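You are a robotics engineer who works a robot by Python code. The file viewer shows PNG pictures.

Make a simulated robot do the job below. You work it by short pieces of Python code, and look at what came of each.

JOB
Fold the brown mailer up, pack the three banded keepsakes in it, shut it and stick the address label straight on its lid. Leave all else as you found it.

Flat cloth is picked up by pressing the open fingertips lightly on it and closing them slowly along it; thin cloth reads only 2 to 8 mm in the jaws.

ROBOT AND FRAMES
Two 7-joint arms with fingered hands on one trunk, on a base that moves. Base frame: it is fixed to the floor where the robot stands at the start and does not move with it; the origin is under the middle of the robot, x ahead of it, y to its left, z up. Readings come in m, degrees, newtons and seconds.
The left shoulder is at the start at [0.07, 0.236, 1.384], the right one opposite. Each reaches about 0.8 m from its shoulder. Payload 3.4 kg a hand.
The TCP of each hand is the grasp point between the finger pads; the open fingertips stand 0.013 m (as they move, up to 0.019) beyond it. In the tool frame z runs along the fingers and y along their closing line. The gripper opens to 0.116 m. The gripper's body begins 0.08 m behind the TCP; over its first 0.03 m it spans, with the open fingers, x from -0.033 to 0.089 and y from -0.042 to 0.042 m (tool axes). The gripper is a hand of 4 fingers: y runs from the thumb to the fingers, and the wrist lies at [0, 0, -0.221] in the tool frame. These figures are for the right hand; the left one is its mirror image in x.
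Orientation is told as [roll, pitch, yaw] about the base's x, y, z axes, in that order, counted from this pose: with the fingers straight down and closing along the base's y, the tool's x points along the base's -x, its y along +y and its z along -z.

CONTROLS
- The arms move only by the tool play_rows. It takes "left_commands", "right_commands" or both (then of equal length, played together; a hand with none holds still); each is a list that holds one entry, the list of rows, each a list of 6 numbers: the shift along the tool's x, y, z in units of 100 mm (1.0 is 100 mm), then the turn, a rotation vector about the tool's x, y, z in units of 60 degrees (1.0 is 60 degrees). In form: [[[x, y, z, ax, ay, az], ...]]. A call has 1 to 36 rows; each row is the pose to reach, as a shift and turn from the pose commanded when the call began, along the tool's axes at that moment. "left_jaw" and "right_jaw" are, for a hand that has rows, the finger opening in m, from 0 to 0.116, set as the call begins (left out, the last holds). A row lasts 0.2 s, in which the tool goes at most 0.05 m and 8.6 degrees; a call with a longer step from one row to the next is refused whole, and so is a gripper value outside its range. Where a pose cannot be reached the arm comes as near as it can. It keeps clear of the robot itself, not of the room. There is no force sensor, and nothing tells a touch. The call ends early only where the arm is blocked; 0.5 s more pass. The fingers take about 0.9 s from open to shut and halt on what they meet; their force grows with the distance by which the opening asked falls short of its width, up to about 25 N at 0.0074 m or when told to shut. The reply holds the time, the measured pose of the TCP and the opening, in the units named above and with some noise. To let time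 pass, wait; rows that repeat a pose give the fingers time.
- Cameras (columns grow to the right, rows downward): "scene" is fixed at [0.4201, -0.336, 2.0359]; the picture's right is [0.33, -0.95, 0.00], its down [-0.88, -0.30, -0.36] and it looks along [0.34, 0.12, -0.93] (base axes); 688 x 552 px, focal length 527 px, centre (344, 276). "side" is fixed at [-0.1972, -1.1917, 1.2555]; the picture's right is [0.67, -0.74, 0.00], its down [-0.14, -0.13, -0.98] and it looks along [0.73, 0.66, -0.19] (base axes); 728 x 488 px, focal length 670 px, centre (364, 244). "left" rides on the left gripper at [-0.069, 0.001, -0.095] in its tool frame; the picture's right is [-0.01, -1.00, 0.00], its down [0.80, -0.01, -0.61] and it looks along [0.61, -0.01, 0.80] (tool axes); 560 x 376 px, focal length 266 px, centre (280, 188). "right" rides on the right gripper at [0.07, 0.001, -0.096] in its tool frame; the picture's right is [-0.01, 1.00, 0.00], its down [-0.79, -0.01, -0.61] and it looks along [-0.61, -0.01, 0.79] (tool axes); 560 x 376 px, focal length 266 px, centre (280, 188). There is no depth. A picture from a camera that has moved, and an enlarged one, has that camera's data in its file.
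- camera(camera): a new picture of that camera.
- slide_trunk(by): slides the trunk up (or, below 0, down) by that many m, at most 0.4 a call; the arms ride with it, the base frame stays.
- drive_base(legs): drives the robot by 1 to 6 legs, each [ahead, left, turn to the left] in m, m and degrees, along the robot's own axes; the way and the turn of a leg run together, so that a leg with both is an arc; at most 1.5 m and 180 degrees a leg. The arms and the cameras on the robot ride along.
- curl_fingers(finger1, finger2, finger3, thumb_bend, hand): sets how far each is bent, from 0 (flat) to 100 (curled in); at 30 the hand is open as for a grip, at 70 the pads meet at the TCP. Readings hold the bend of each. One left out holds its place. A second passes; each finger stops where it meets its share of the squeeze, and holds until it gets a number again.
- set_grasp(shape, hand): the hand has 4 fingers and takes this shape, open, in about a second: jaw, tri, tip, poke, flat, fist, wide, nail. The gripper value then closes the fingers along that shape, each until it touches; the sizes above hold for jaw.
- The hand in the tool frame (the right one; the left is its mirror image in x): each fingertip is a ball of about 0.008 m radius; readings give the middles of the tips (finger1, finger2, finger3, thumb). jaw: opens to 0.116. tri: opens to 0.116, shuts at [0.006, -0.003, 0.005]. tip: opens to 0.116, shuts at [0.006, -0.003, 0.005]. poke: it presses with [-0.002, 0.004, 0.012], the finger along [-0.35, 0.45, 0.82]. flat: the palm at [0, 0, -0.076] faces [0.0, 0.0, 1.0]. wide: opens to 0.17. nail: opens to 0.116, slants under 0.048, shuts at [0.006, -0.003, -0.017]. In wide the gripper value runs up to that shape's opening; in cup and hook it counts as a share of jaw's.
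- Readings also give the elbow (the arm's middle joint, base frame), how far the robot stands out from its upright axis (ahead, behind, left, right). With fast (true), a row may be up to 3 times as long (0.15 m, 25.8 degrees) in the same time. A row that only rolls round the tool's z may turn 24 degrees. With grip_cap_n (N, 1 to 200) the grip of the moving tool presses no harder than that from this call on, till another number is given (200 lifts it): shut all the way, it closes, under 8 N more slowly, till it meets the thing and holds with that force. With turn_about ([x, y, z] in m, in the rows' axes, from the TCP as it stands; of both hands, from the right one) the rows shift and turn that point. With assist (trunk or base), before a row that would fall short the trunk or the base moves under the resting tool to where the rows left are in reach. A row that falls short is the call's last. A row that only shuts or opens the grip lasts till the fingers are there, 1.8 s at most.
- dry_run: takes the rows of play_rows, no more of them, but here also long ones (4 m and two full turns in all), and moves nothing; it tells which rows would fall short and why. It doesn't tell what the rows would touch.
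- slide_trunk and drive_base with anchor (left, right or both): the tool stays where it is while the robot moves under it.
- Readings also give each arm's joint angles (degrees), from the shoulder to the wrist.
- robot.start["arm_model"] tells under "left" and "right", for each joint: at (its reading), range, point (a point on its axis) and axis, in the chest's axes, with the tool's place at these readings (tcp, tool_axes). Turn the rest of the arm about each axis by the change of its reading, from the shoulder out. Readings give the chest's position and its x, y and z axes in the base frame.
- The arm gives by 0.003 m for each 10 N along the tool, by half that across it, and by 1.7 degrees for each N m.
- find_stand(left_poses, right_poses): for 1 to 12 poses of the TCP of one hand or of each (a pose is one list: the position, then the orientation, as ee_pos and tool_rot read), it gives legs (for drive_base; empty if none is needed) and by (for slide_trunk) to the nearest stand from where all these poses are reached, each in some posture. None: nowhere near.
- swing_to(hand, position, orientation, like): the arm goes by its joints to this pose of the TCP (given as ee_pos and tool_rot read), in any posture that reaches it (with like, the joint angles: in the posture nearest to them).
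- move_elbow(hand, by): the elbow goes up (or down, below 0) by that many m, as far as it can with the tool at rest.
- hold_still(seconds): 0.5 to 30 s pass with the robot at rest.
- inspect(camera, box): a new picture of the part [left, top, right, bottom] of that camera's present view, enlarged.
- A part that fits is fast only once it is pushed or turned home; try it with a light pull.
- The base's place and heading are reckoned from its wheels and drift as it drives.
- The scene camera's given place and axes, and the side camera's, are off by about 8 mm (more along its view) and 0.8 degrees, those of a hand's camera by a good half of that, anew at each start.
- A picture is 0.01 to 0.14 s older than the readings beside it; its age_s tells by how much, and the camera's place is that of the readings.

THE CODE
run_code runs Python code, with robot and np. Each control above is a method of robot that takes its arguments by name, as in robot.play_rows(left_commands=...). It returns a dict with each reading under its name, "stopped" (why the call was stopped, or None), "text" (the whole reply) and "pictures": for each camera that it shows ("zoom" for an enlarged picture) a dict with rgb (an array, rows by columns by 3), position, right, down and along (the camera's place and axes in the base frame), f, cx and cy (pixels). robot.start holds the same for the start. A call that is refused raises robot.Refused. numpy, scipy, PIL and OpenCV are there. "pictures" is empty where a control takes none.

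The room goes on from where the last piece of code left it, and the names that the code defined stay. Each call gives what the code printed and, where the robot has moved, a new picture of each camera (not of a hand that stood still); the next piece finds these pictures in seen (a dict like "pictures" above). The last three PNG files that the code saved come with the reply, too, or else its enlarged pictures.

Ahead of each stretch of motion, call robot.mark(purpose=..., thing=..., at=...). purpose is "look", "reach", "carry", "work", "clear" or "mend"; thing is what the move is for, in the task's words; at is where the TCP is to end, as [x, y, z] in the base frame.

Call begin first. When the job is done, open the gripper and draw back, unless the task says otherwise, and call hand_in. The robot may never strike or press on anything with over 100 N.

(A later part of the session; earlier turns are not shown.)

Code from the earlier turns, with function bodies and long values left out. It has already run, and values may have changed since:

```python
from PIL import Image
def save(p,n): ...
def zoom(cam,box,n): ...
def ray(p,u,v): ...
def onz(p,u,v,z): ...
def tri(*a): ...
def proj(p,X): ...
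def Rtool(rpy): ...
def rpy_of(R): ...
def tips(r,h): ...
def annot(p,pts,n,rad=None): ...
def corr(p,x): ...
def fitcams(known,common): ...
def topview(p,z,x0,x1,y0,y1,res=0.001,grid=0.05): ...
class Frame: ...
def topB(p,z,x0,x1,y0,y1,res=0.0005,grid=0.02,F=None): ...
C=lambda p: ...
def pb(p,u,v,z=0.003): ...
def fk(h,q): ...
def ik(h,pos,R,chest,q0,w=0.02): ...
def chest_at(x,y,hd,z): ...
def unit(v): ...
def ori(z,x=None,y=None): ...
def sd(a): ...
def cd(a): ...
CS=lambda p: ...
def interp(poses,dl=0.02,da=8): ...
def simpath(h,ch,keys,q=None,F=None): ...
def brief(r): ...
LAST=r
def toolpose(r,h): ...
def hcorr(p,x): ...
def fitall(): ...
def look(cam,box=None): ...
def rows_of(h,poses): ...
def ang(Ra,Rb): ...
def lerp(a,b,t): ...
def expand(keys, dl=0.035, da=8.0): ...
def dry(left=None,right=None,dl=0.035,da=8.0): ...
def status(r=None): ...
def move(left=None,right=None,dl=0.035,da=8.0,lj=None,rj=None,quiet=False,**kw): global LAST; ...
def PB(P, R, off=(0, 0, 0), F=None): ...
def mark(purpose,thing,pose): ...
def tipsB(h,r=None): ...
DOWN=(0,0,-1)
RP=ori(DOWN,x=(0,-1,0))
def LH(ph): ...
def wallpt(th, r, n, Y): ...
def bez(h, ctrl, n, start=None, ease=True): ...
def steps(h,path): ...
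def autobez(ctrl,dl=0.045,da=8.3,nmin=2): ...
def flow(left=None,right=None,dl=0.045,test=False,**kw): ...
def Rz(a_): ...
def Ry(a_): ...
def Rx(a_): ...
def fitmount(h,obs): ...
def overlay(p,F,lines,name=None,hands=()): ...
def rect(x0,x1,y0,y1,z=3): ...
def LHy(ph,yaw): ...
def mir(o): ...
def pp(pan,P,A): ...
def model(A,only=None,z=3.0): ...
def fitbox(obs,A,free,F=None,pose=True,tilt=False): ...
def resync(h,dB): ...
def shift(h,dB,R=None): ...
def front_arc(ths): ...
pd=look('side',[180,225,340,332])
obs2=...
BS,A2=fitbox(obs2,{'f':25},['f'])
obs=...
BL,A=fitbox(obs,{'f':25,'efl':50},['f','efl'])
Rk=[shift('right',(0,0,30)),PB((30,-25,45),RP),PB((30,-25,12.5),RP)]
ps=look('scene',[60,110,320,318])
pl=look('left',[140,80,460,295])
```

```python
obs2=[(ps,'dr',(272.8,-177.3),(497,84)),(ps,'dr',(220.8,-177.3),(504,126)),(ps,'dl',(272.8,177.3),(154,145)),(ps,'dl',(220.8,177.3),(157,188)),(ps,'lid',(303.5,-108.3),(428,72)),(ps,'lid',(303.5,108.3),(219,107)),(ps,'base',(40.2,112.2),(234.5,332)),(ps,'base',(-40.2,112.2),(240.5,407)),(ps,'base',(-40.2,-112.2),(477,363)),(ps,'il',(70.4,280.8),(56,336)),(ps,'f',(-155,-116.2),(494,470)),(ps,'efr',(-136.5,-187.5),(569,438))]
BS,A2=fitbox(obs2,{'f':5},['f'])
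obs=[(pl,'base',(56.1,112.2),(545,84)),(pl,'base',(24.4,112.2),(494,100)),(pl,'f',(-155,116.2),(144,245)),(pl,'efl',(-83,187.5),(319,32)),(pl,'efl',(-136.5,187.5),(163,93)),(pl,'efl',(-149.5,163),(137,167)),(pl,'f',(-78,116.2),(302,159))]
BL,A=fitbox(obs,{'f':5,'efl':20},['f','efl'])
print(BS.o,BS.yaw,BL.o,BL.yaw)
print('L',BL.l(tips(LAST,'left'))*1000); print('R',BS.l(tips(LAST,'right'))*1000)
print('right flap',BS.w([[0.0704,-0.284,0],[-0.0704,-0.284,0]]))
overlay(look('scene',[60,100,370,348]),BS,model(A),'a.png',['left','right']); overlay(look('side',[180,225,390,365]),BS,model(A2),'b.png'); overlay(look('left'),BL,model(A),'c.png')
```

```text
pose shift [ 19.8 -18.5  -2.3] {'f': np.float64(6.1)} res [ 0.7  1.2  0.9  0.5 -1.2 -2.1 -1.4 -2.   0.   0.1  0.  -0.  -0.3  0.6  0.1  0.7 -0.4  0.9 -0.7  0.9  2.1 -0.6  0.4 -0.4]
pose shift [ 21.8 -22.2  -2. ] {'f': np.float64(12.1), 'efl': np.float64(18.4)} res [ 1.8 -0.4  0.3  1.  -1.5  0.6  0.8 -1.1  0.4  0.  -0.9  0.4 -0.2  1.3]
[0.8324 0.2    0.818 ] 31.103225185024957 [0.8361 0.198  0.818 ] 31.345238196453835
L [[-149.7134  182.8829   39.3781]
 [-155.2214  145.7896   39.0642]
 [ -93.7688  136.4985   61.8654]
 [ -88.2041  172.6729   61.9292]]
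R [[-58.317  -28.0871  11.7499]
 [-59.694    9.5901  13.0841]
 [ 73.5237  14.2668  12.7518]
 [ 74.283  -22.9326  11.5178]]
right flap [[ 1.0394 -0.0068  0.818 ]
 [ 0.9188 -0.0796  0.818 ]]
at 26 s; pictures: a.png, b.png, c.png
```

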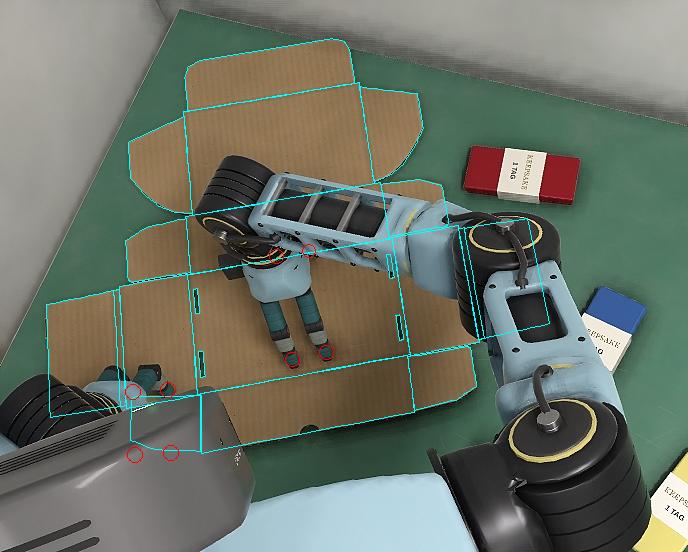

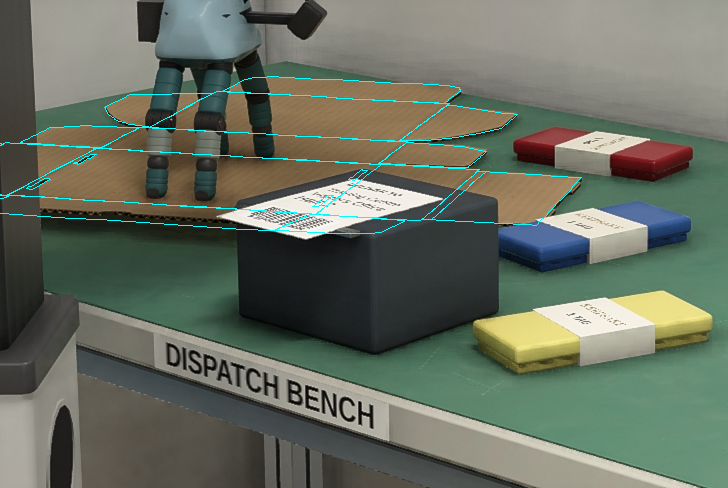

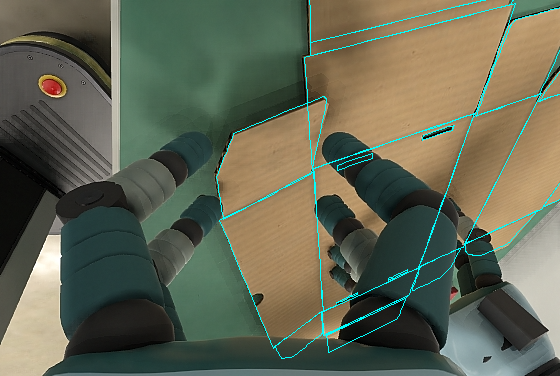

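```python
B=Frame((BS.o+BL.o)/2,(BS.yaw+BL.yaw)/2)
OL=(0,33,4.5)
Lk=[PB((-190,150,42),LHy(67,-8),OL),PB((-190,85,35),LHy(62,0),OL),PB((-168,80,11.8),LHy(60,0),OL)]
Rk=[shift('right',(0,0,30)),PB((52,-45,45),RP),PB((52,-45,12.5),RP)]
def front_arc(ths,Y=80):
    out=[]
    for th in ths:
        ph=float(np.interp(th,[25,60,90],[60,74,82])); a_=max(0,ph-19-th); r_=float(np.interp(th,[22,70],[70,61])); n_=1.5+8.5/cd(a_)+(79-r_)*np.tan(np.radians(a_))
        if th>70: n_=9.5
        out.append(PB(wallpt(th,r_,n_,Y),LHy(ph,0),OL))
    return out
L3=[PB((-158,80,11.8),LHy(60,0),OL),PB((-150,80,12.5),LHy(60,0),OL)]+front_arc([23,30,38,46,55,64,73,82,91,100,108,115])
pre=autobez({'left':Lk,'right':Rk},0.02)
r=robot.dry_run(left_commands=[rows_of('left',pre['left']+L3)],right_commands=[rows_of('right',pre['right']+[pre['right'][-1]]*len(L3))]); print(r['text'])
if 'every row' in r['text']:
    mark('reach','brown mailer',Lk[-1]); flow(Lk,Rk,dl=0.02); print(tipsB('left'))
    pl=look('left'); overlay(pl,B,model(A,['f','efl','base']),None,['left']).resize((1120,752),Image.BICUBIC).save('a.png')
```

```text
every row is in reach
left fingertips at the last pose, as now bent (base frame): [[0.732, 0.252, 0.88], [0.752, 0.22, 0.88], [0.808, 0.254, 0.889], [0.789, 0.285, 0.889]]
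right fingertips at the last pose, as now bent (base frame): [[0.854, 0.136, 0.826], [0.835, 0.168, 0.826], [0.948, 0.237, 0.826], [0.968, 0.205, 0.825]]
t 28.2 stopped None
left B [-143.5   80.    33.1] err(B) [-1.8 -0.   0.9] aerr [-0.2  0.  -0.2] open 0.0501 q [46, 31, -92, 113, -164, 75, 77] elb [0.3342, 0.3134, 1.0991]
right B [ 50.4 -43.1  15.2] err(B) [-1.6  1.9  2.7] aerr [-0.2  0.1 -0. ] open 0.1157 q [59, 15, -75, 51, -117, 76, 49] elb [0.8231, -0.0955, 1.1445]
[[-170.1   98.2   13.2]
 [-170.    60.7   13.2]
 [-112.9   60.8   46.6]
 [-112.7   97.4   46.5]]
at 28 s; pictures: scene, right, left, side, a.png
```

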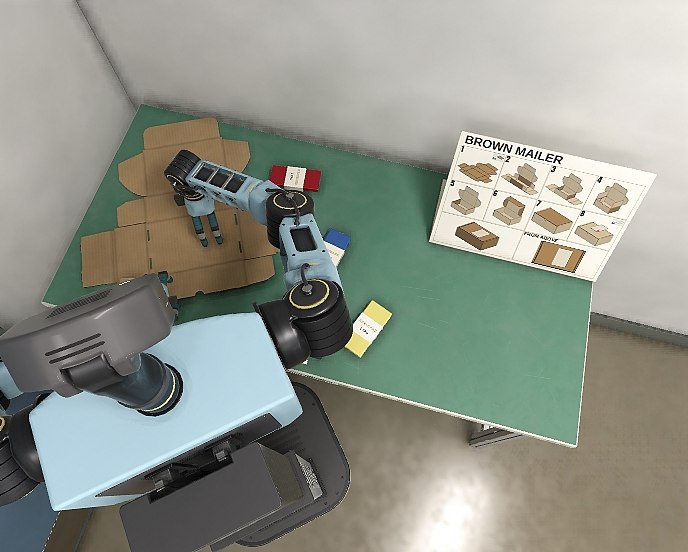

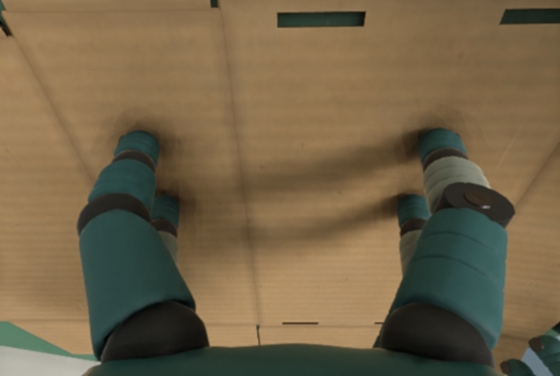

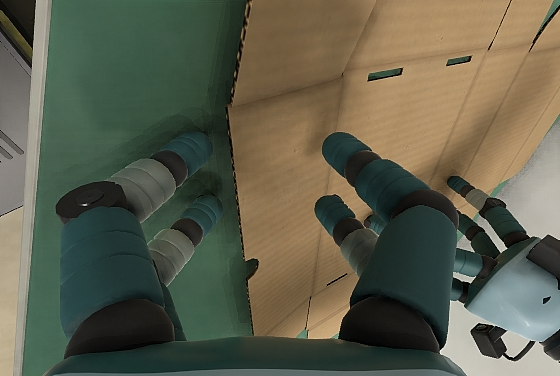

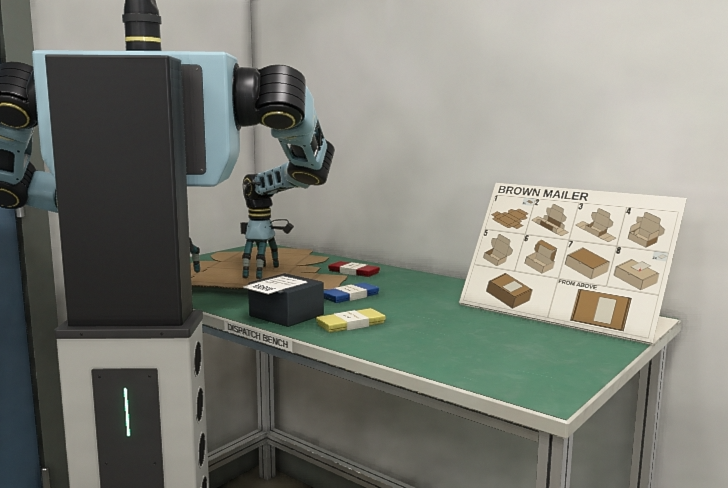

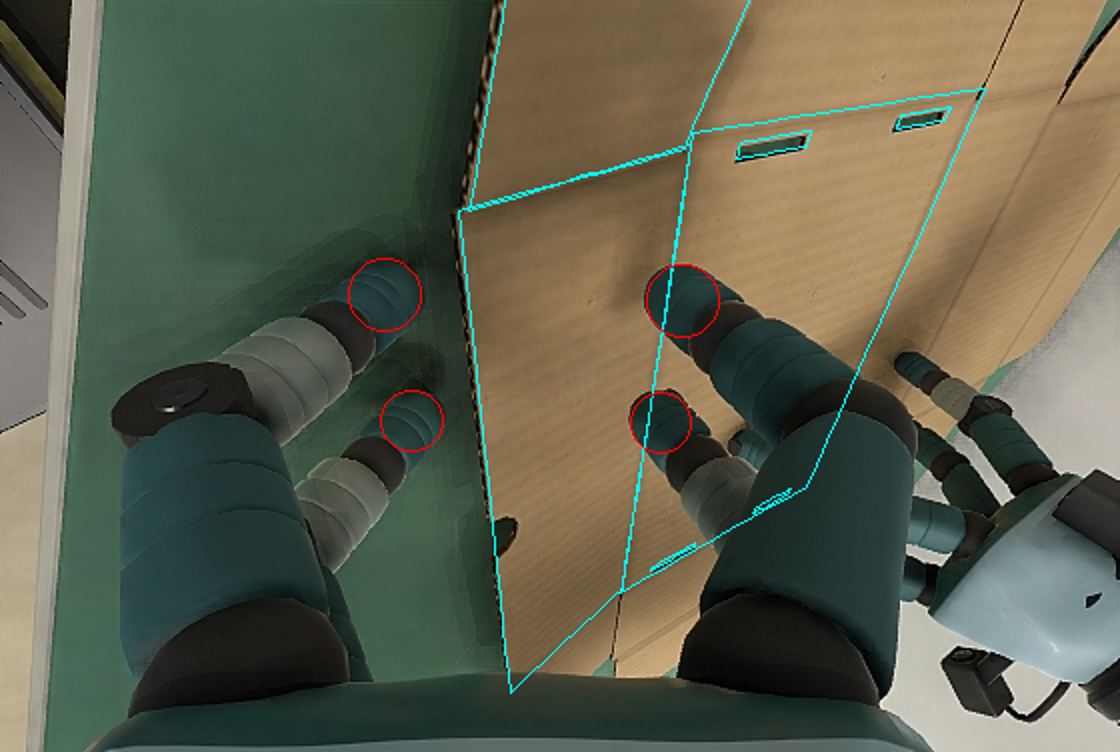

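```python
L3=[PB((-160,80,10.5),LHy(60,0),OL),PB((-153,80,10.8),LHy(60,0),OL),PB((-147,80,13),LHy(60,0),OL)]+front_arc([27,34,42,50,59,68,77,86,95,103,110,116])
mark('work','brown mailer',L3[-1]); r=move(left=L3,dl=0.016); print(tipsB('left'))
pl=look('left'); overlay(pl,B,model({'f':116,'efl':18},['f','efl','base']),None,['left']).resize((1120,752),Image.BICUBIC).save('a.png')
overlay(look('scene',[60,100,370,348]),B,model({'f':116,'efl':18}),'b.png')
```

```text
t 31.8 stopped None
left B [-28.8  77.7  72.4] err(B) [-2.7 -2.3  2.9] aerr [-0.5  0.4 -0. ] open 0.0508 q [61, 11, -79, 73, -124, 80, 47] elb [0.4463, 0.2907, 1.1457]
right B [ 52.  -44.7  17. ] err(B) [-0.   0.3  4.5] aerr [-0.  -0.2 -0.3] open 0.1158 q [59, 15, -75, 51, -117, 76, 49] elb [0.8259, -0.0968, 1.1416]
[[-61.9  97.4  62.9]
 [-61.9  58.5  62.7]
 [  4.7  58.6  73.3]
 [  4.8  95.2  73. ]]
at 32 s; pictures: scene, left, side, a.png, b.png
```

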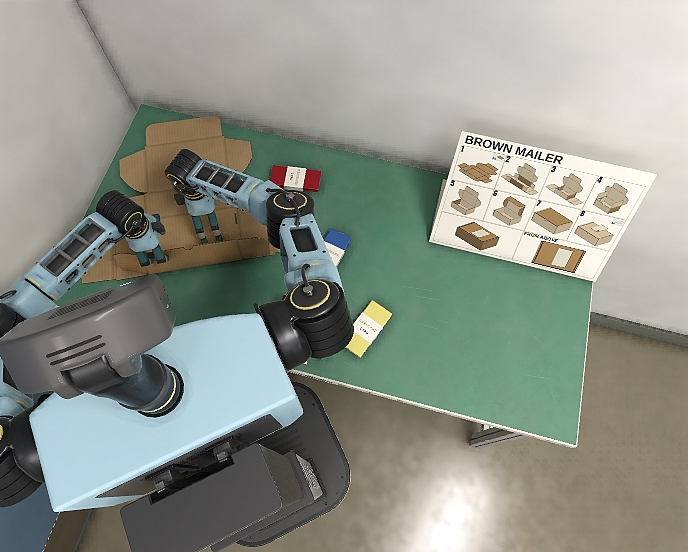

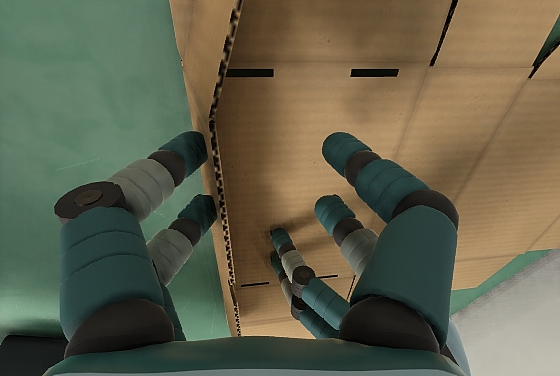

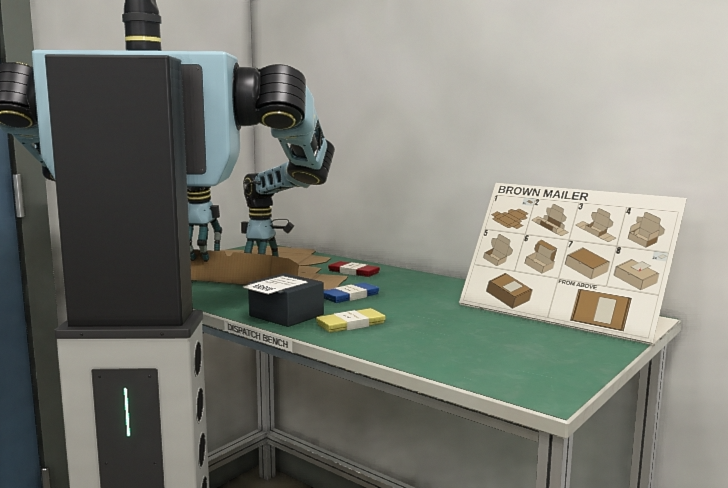

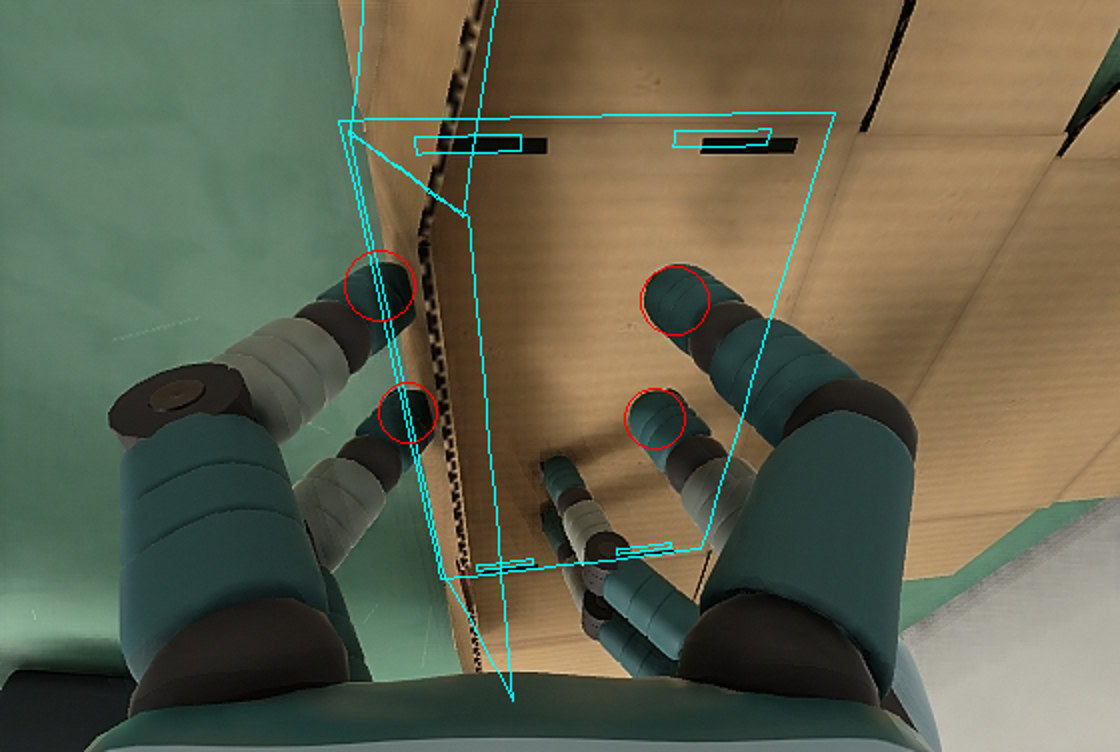

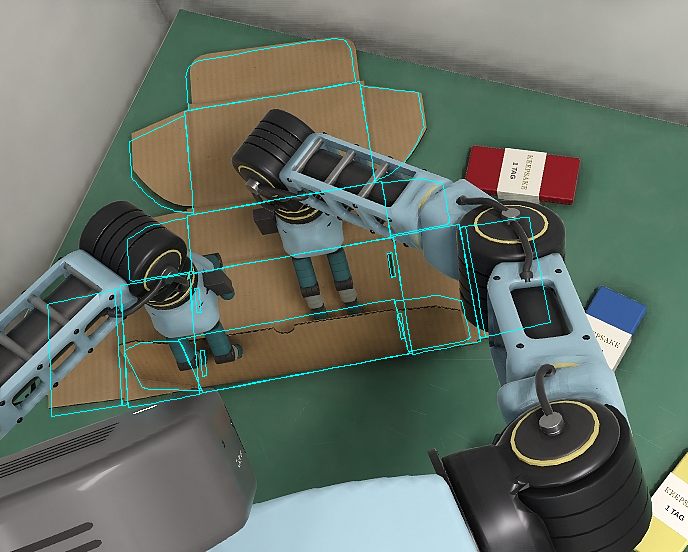

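```python
obs=[(pl,'base',(56.1,112.2),(797/2,145/2)),(pl,'base',(24.4,112.2),(702/2,146/2)),(pl,'base',(-24.4,112.2),(547/2,146/2)),(pl,'base',(-24.4,-112.2),(539/2,567/2)),(pl,'base',(-56.1,-112.2),(484/2,571/2)),(pl,'b',(154.8,108.3),(1060/2,156/2)),(pl,'ebl',(78,116.2),(863/2,132/2)),(pl,'f',(-155,116.2,1.5),(425/2,238/2)),(pl,'f',(-155,11,1.5),(455/2,512/2)),(pl,'base',(-76.3,119.5),(366/2,132/2))]
BL,A=fitbox(obs,{'f':105},['f'])
ps=look('scene',[70,170,290,300]); overlay(ps,BL,model(A),'a.png'); save(ps,'b.png'); save(look('side',[185,215,345,322]),'c.png')
```

```text
pose shift [ 6.9 -0.6 -1.3] {'f': np.float64(103.7)} res [-1.1 -0.7  0.1 -1.1  1.6 -1.   1.2 -3.6  0.4 -2.5 -6.3 -0.6 -1.3 -0.7  0.4 -1.8  3.9 14.6  2.5 -5.4]
at 32 s; pictures: a.png, b.png, c.png
```

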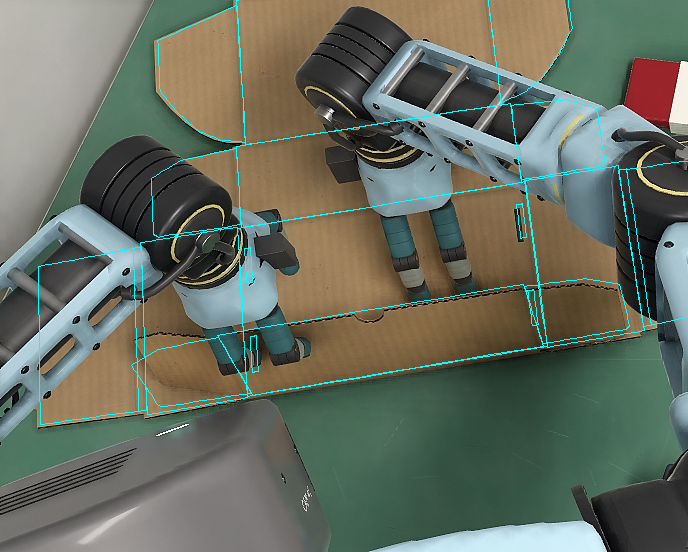

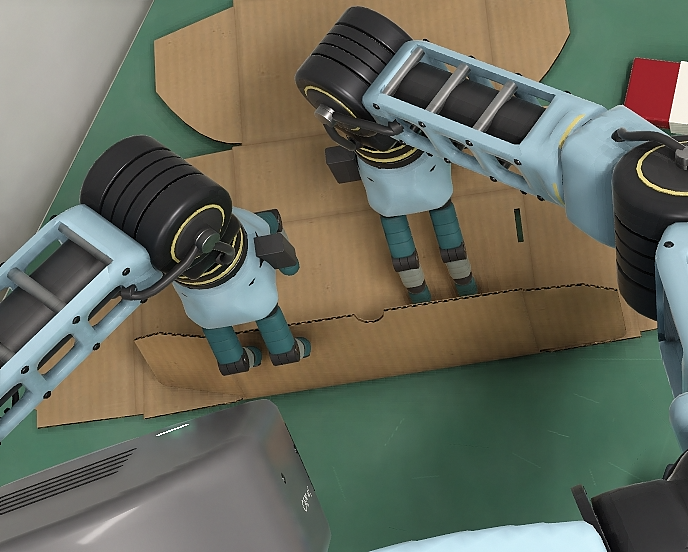

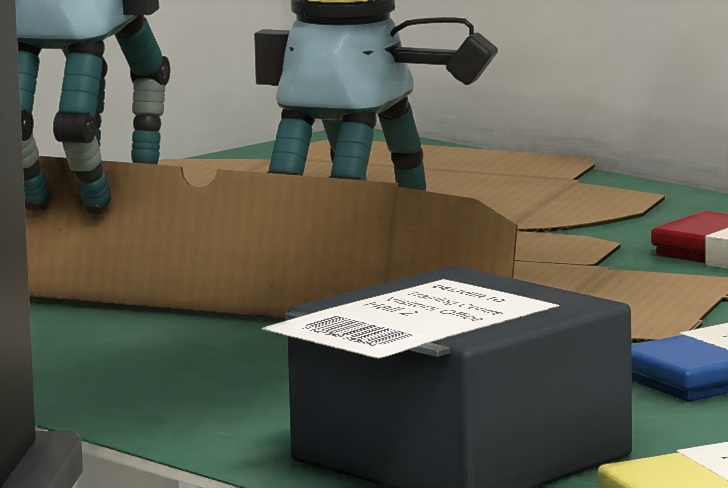

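```python
B=Frame(BL.o-BL.R@np.array([0.002,0,0]),BL.yaw+0.3)
print(tipsB('left'))
L4=[PB(wallpt(th,r_,9.5,80),LHy(83,0),OL) for th,r_ in[(112,58),(119,58),(125,58),(127,58)]]
mark('work','brown mailer',L4[-1]); r=move(left=L4,dl=0.016); print(tipsB('left'))
pl=look('left'); overlay(pl,B,model({'f':125,'efl':18},['f','efl','base']),None,['left']).resize((1120,752),Image.BICUBIC).save('a.png')
L5=[PB(wallpt(th,r_,9.5,80),LHy(ph,0),OL) for th,r_,ph in[(115,58,83),(100,58,83),(86,58,82),(74,58,80)]]
r=move(left=L5,dl=0.018); print(tipsB('left'))
pl2=look('left'); overlay(pl2,B,model({'f':90,'efl':18},['f','efl','base']),None,['left']).resize((1120,752),Image.BICUBIC).save('b.png')
```

```text
[[-68.4  96.8  62.9]
 [-67.8  57.9  62.7]
 [ -1.2  59.1  73.3]
 [ -1.8  95.7  73. ]]
t 33.3 stopped None
left B [-18.4  78.9  63.4] err(B) [-1.6 -1.1  1.4] aerr [-0.2  0.2  0. ] open 0.0476 q [62, 7, -79, 65, -123, 79, 42] elb [0.459, 0.2823, 1.1447]
right B [ 49.4 -44.6  15.4] err(B) [ 1.6 -1.   2.9] aerr [-0.1 -0.3 -0.3] open 0.1147 q [59, 16, -75, 52, -117, 76, 49] elb [0.8255, -0.0995, 1.1433]
[[-47.6  97.6  55.5]
 [-48.   60.   54.9]
 [ 15.1  59.8  63.7]
 [ 15.1  96.4  63.6]]
t 34.7 stopped None
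left B [-70.5  79.4  65.1] err(B) [-0.8 -0.6  0.3] aerr [-0.2 -0.2  0. ] open 0.0502 q [58, 18, -82, 87, -128, 80, 54] elb [0.4162, 0.3074, 1.1335]
right B [ 47.3 -43.8  16.7] err(B) [-0.5 -0.2  4.2] aerr [-0.1 -0.  -0.3] open 0.1157 q [59, 16, -75, 52, -117, 76, 49] elb [0.8261, -0.0966, 1.1441]
[[-101.5   97.4   55. ]
 [-101.4   61.    55.4]
 [ -37.1   60.4   67.4]
 [ -37.1   97.    67.3]]
at 35 s; pictures: scene, left, side, a.png, b.png
```

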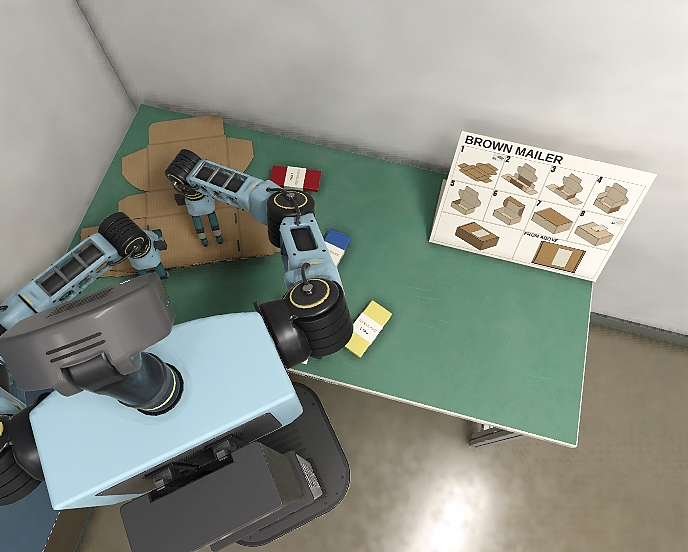

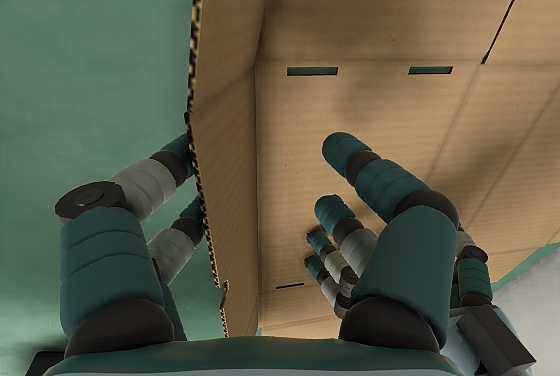

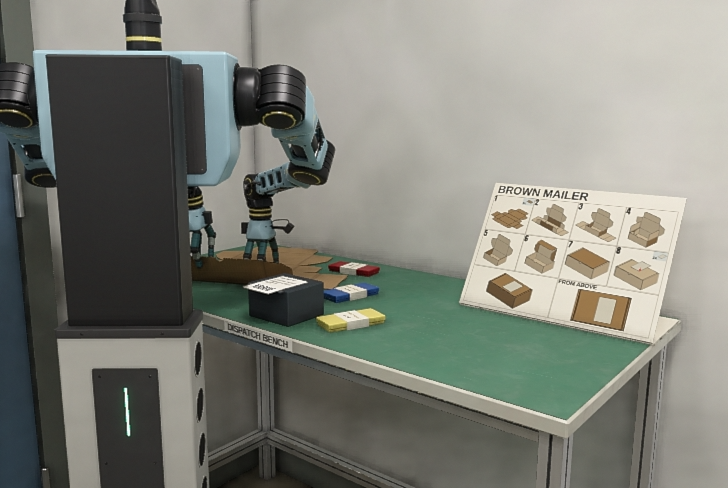

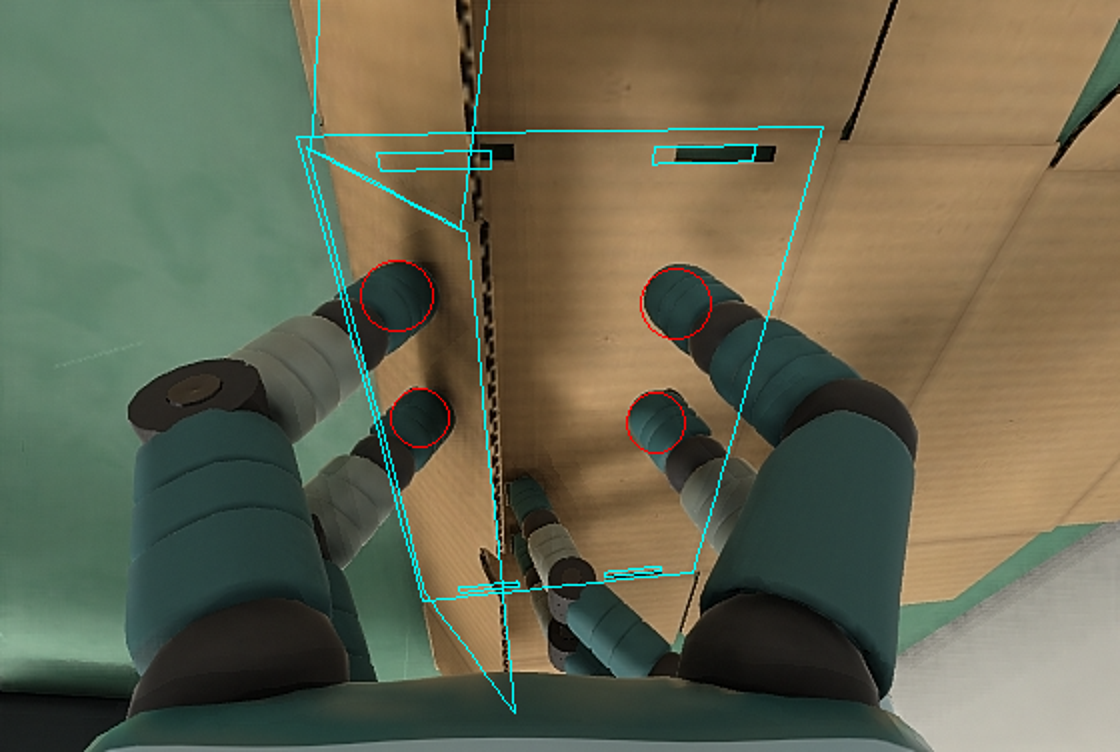

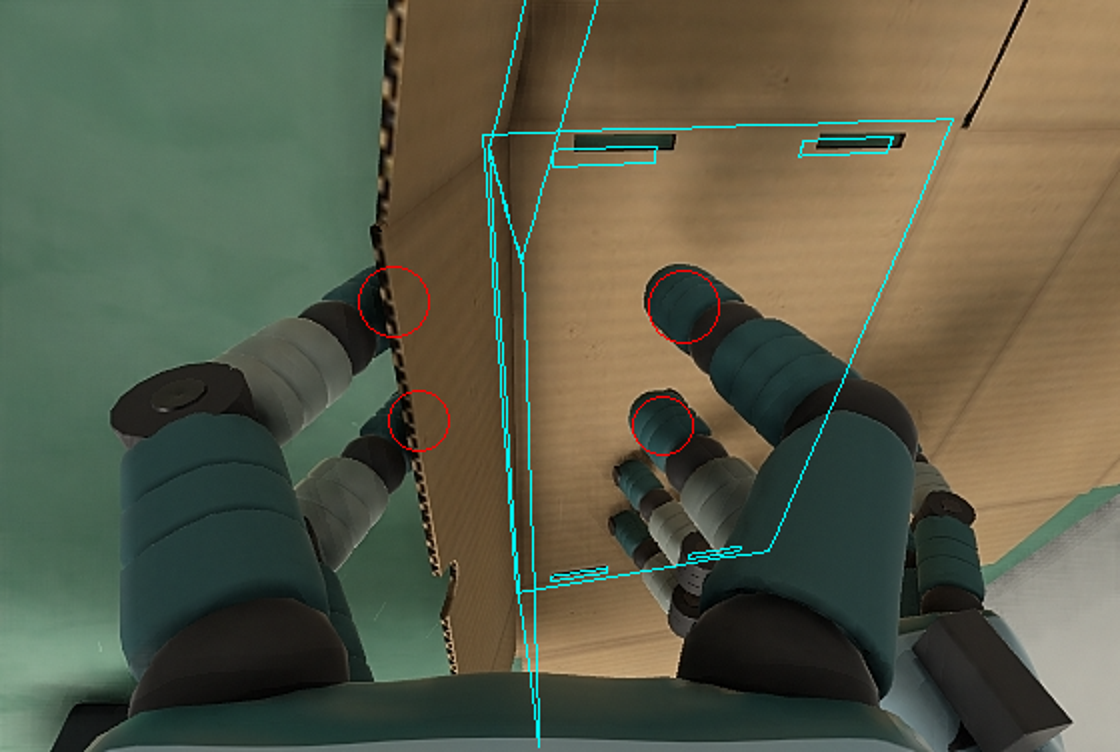

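```python
obs=[(pl2,'base',(56.1,112.2),(903/2,140/2)),(pl2,'base',(24.4,112.2),(818/2,141/2)),(pl2,'base',(-24.4,112.2),(675/2,142/2)),(pl2,'base',(-56.1,112.2),(575/2,142/2)),(pl2,'base',(-24.4,-112.2),(607/2,570/2)),(pl2,'base',(-56.1,-112.2),(552/2,576/2)),(pl2,'ebl',(78,116.2),(965/2,127/2)),(pl2,'f',(-155,116.2,1.5),(376/2,228/2)),(pl2,'f',(-155,11,1.5),(436/2,574/2)),(pl2,'f',(-155,-11,1.5),(446/2,615/2))]
BL,A=fitbox(obs,{'f':65},['f'])
T=BL.l(tips(LAST,'left'))*1000; print(T)
th=A['f']
for t in T[:2]:
    dx,dz=t[0]+76.3,t[2]-1.5; print('r,n',-dx*cd(th)+dz*sd(th),-dx*sd(th)-dz*cd(th))
save(look('left',[120,90,270,240]),'a.png'); save(look('side',[185,225,285,292]),'b.png')
```

```text
pose shift [ 2.3  2.7 -1.6] {'f': np.float64(68.6)} res [ 1.3  0.2  0.4  0.  -0.3  0.  -1.1  0.3 -0.4 -1.9 -0.9 -0.7  1.9  0.1 -0.4  0.7  0.3  1.8 -0.7  1.4]
[[-106.3693   91.6796   55.0046]
 [-105.2794   55.2973   55.4447]
 [ -40.9914   56.4847   67.4221]
 [ -42.0419   93.0694   67.2943]]
r,n 60.780972702671235 8.519625207572528
r,n 60.79385458765116 7.344280266789454
at 35 s; pictures: a.png, b.png
```

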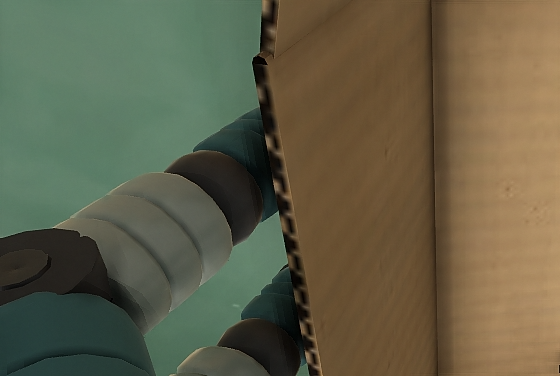

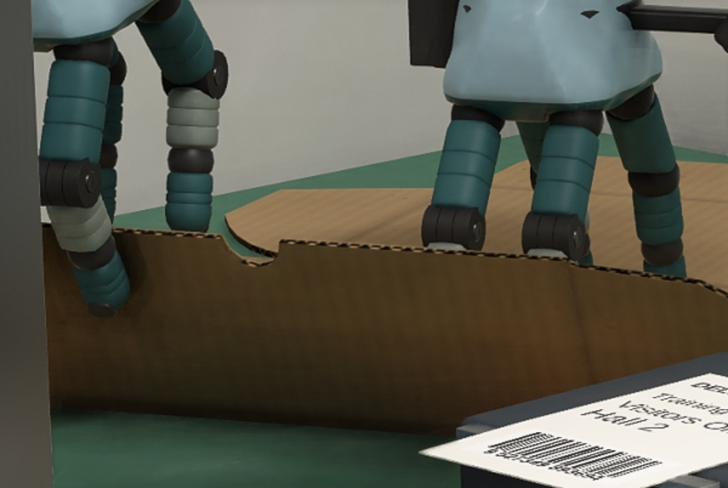

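```python
B=Frame(BL.o-BL.R@np.array([0.001,0,0]),BL.yaw)
L5=[PB(wallpt(th,60,n_,78),LHy(ph,0),OL) for th,n_,ph in[(58,12,77),(48,15,74),(40,18,72)]]
mark('look','brown mailer',L5[-1]); r=move(left=L5,dl=0.018); print(tipsB('left'))
pl2=look('left'); overlay(pl2,B,model({'f':49,'efl':18},['f','efl','base']),None,['left']).resize((1120,752),Image.BICUBIC).save('b.png')
```

```text
t 36.1 stopped None
left B [-105.2   77.    41.4] err(B) [-1.4 -1.   0.6] aerr [-0.1  0.1  0. ] open 0.0502 q [53, 25, -86, 99, -140, 75, 61] elb [0.3759, 0.3151, 1.1234]
right B [ 47.1 -45.1  16.3] err(B) [-0.7  0.   3.8] aerr [-0.1 -0.  -0.2] open 0.115 q [59, 16, -75, 51, -117, 76, 49] elb [0.8249, -0.0993, 1.1413]
[[-134.5   95.    27.3]
 [-135.2   58.5   26.4]
 [ -72.4   57.9   48.1]
 [ -72.4   94.5   48.1]]
at 36 s; pictures: scene, left, side, b.png
```

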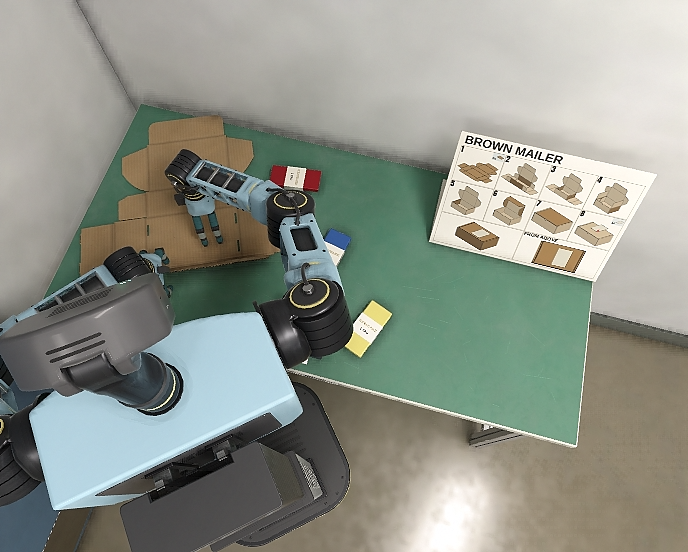

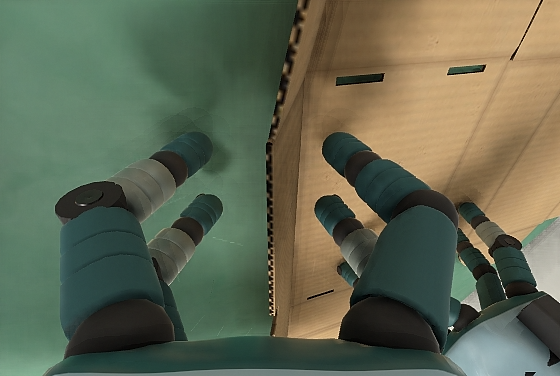

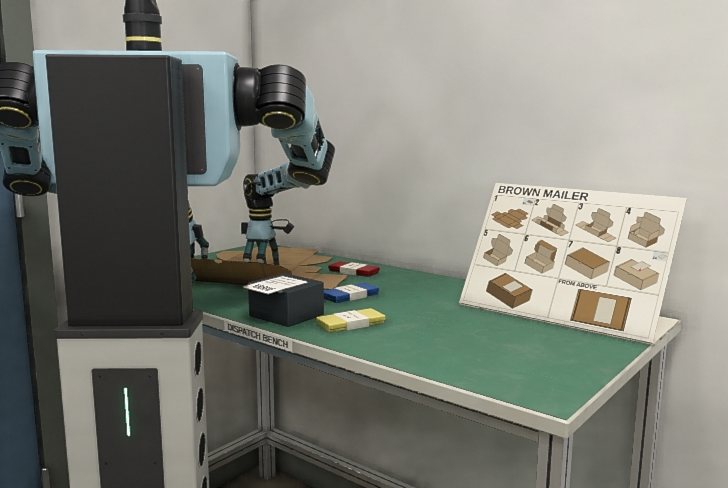

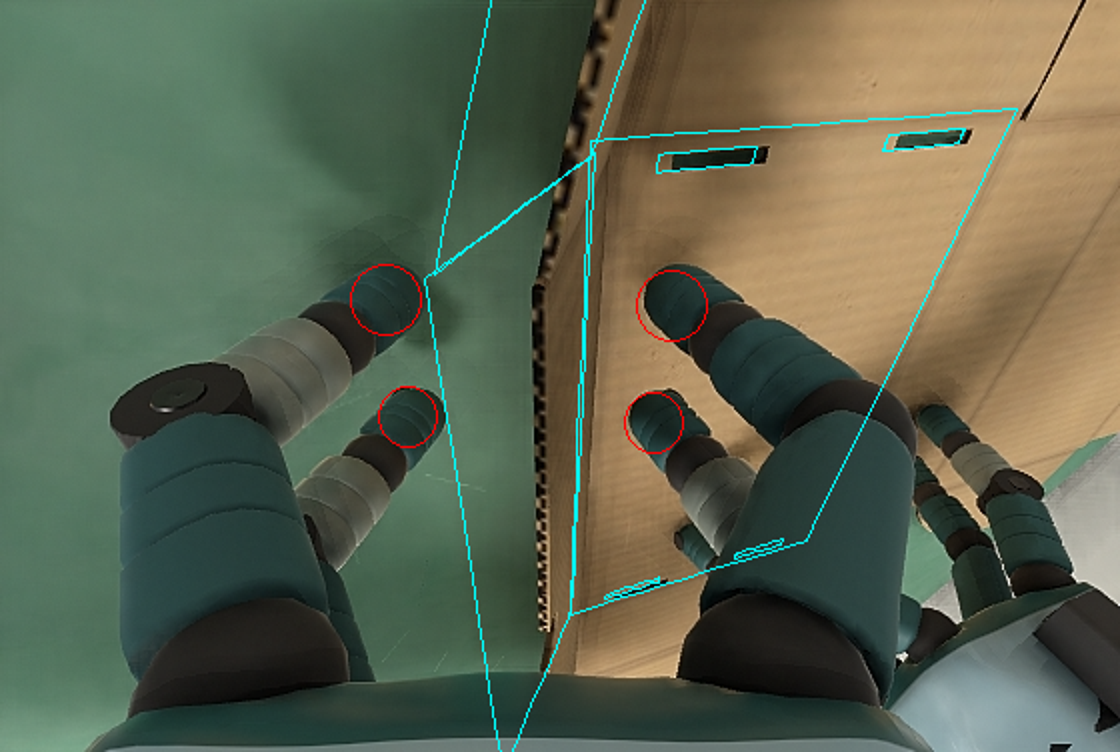

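```python
obs=[(pl2,'base',(56.1,112.2),(969/2,136/2)),(pl2,'base',(24.4,112.2),(895/2,143/2)),(pl2,'base',(-24.4,112.2),(767/2,154/2)),(pl2,'base',(-56.1,112.2),(672/2,162/2)),(pl2,'base',(-24.4,-112.2),(667/2,582/2)),(pl2,'base',(-56.1,-112.2),(616/2,596/2)),(pl2,'ebl',(78,116.2),(1024/2,119/2)),(pl2,'f',(-155,116.2,1.5),(538/2,286/2)),(pl2,'f',(-155,11,1.5),(544/2,631/2))]
BL,A=fitbox(obs,{'f':62},['f'])
B=Frame(BL.o-BL.R@np.array([0.001,0,0]),BL.yaw)
RY=ori(DOWN,x=(1,0,0))
Rk=[shift('right',(0,0,45)),PB((44,-50,60),Rz(55)@RP),PB((44,-50,45),RY),PB((44,-50,11),RY)]
Lk=[PB(wallpt(60,60,18,68),LHy(74,0),OL)]
L4=[PB(wallpt(th,r_,n_,68),LHy(ph,0),OL) for th,r_,n_,ph in[(68,60,11,76),(80,59,9.5,78),(92,58,9.5,79),(104,57,9.5,79),(116,56,10,78),(128,55,11,77),(139,55,11.5,76),(149,55,12,74),(158,55,12,72),(166,55,12,71)]]
pre=autobez({'left':Lk,'right':Rk},0.02)
r=robot.dry_run(left_commands=[rows_of('left',pre['left']+L4)],right_commands=[rows_of('right',pre['right']+[pre['right'][-1]]*len(L4))]); print(r['text'])
if 'every row' in r['text']:
    mark('reach','brown mailer',Rk[-1]); flow(Lk,Rk,dl=0.02)
    mark('work','brown mailer',L4[-1]); r=move(left=L4,dl=0.016); print(tipsB('left'))
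    pl=look('left'); overlay(pl,B,model({'f':166,'efl':10},['f','efl','base']),None,['left']).resize((1120,752),Image.BICUBIC).save('a.png')
    save(look('side',[185,215,345,322]),'b.png')
```

```text
pose shift [ 4.4 -0.4  0.1] {'f': np.float64(60.7)} res [ 0.7  0.1  0.4  0.1 -0.2  0.4 -0.4  0.6 -0.2 -2.4 -1.3 -0.9  0.3  0.1 -0.   0.9 -0.1 -0. ]
every row is in reach
left fingertips at the last pose, as now bent (base frame): [[0.777, 0.268, 0.846], [0.795, 0.235, 0.845], [0.85, 0.265, 0.868], [0.832, 0.298, 0.867]]
right fingertips at the last pose, as now bent (base frame): [[0.952, 0.133, 0.825], [0.919, 0.115, 0.824], [0.856, 0.231, 0.825], [0.889, 0.249, 0.825]]
t 40.5 stopped None
left B [-91.1  66.5  58.8] err(B) [ 0.3 -1.5  0.9] aerr [ 0.1 -0.2 -0.2] open 0.0502 q [56, 21, -84, 95, -136, 77, 59] elb [0.3978, 0.3102, 1.1285]
right B [ 45.4 -51.7  15.5] err(B) [ 1.4 -1.7  4.5] aerr [-0.  -0.1 -0.2] open 0.1153 q [62, 18, -83, 53, -110, 73, -37] elb [0.835, -0.1004, 1.1533]
t 43.2 stopped None
left B [-2.5 67.  53.8] err(B) [-6.4 -1.  12.4] aerr [-0.5  1.6 -0.2] open 0.0516 q [60, 8, -81, 66, -131, 69, 45] elb [0.4529, 0.2785, 1.1396]
right B [ 42.3 -50.9  16.1] err(B) [-1.7 -0.9  5.1] aerr [ 0.  -0.3  0. ] open 0.1156 q [62, 17, -83, 52, -110, 73, -38] elb [0.8314, -0.096, 1.1529]
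[[-35.   86.   39.8]
 [-35.3  48.1  39.6]
 [ 30.4  47.8  60.4]
 [ 30.5  84.4  60.1]]
at 43 s; pictures: scene, right, left, side, a.png, b.png
```

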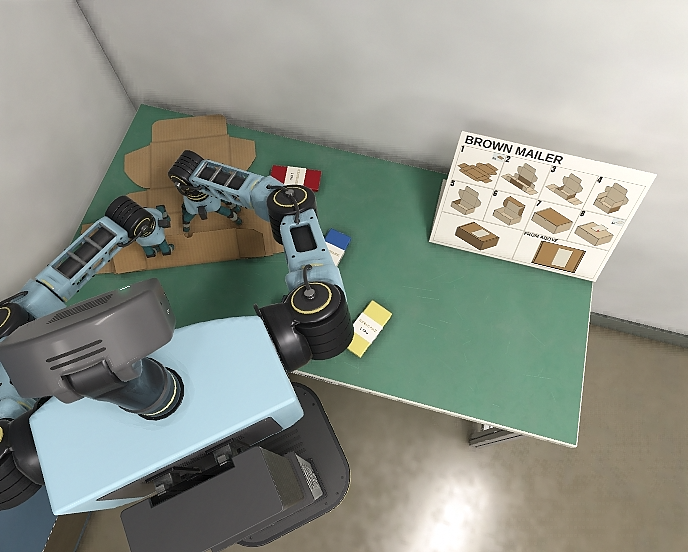

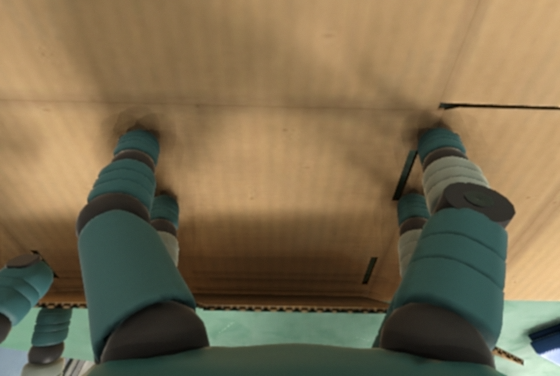

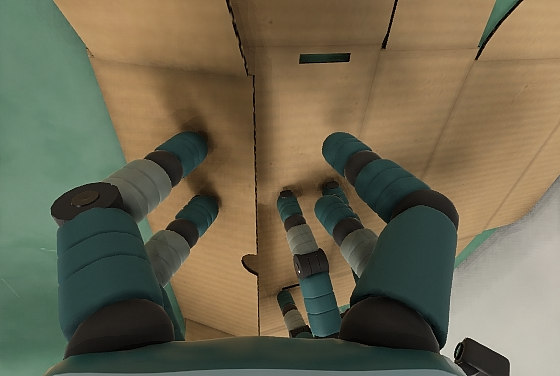

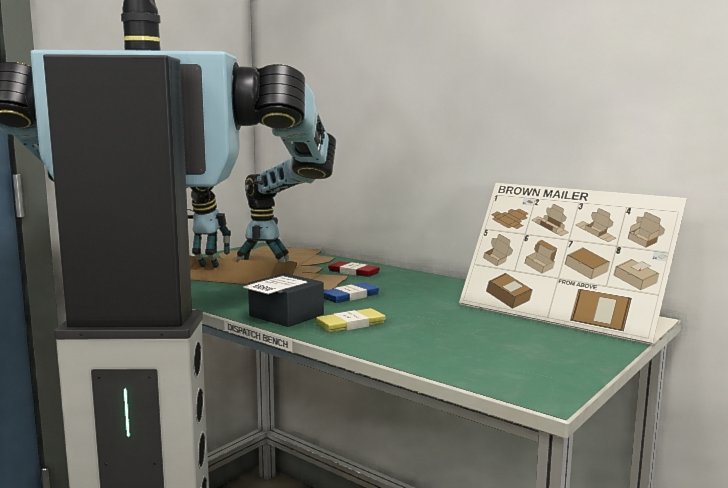

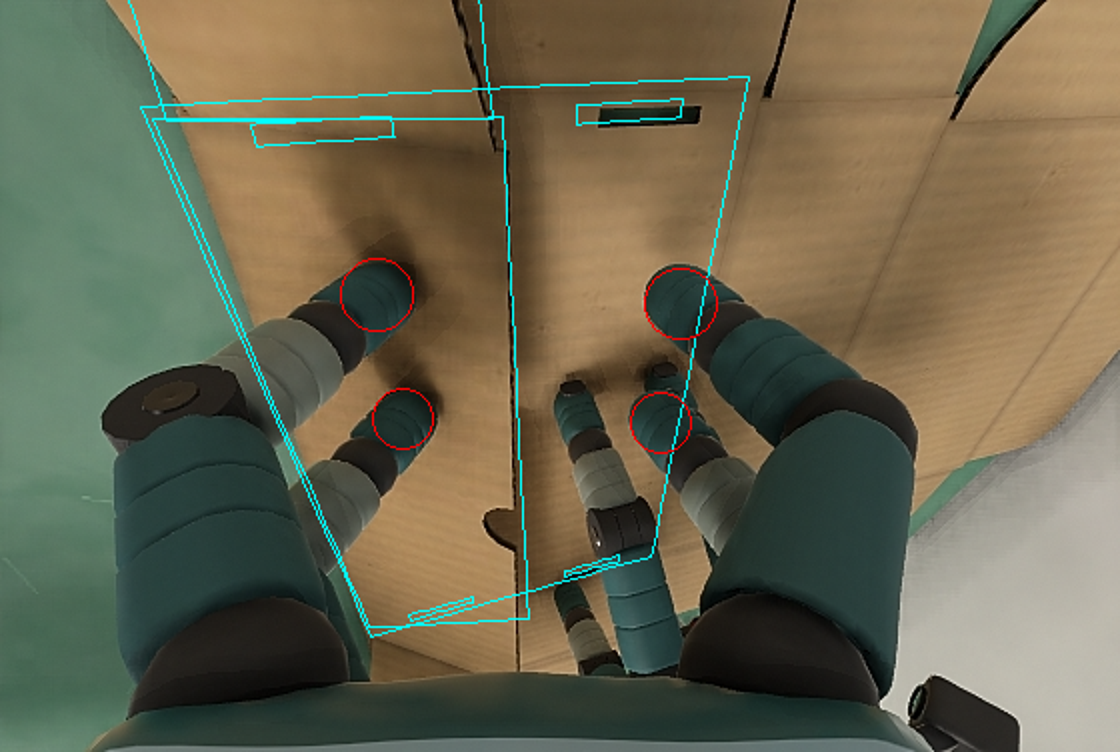

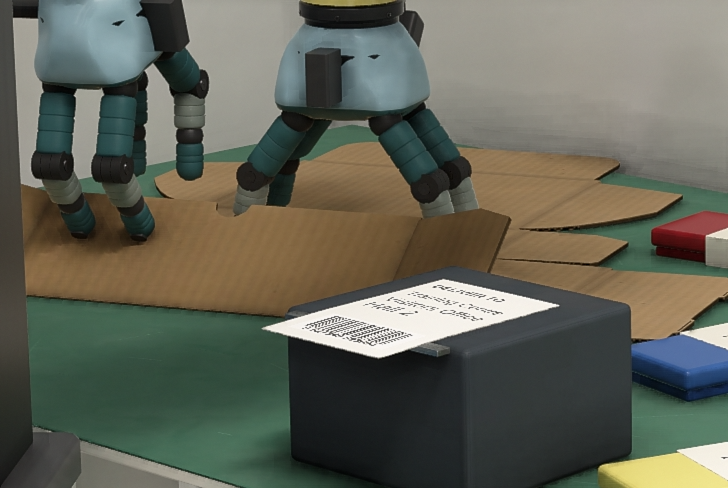

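```python
obs=[(pl,'base',(56.1,112.2),(699/2,115/2)),(pl,'base',(24.4,112.2),(599/2,117/2)),(pl,'base',(56.1,-112.2),(621/2,569/2)),(pl,'base',(24.4,-112.2),(567/2,577/2)),(pl,'ebl',(78,116.2),(768/2,97/2)),(pl,'b',(154.8,108.3),(955/2,120/2)),(pl,'f',(-155,116.2,0),(497/2,151/2)),(pl,'f',(-155,11,0),(512/2,510/2)),(pl,'f',(-155,-11,0),(514/2,549/2)),(pl,'f',(-78,116.2,0),(186/2,115/2))]
BL,A=fitbox(obs,{'f':145},['f'])
save(look('scene',[70,190,290,290]),'a.png'); save(look('left',[40,0,280,160]),'b.png'); save(look('right',[300,220,560,376]),'c.png')
```

```text
pose shift [ 3.6 -0.7 -1.6] {'f': np.float64(144.7)} res [ 0.7  0.3  0.3  0.7 -0.6 -5.  -1.  -1.1  0.3  0.7 -1.6 -0.2  1.5  1.3  0.4 -0.2  0.2  0.7 -1.2 -0.1]
at 43 s; pictures: a.png, b.png, c.png
```

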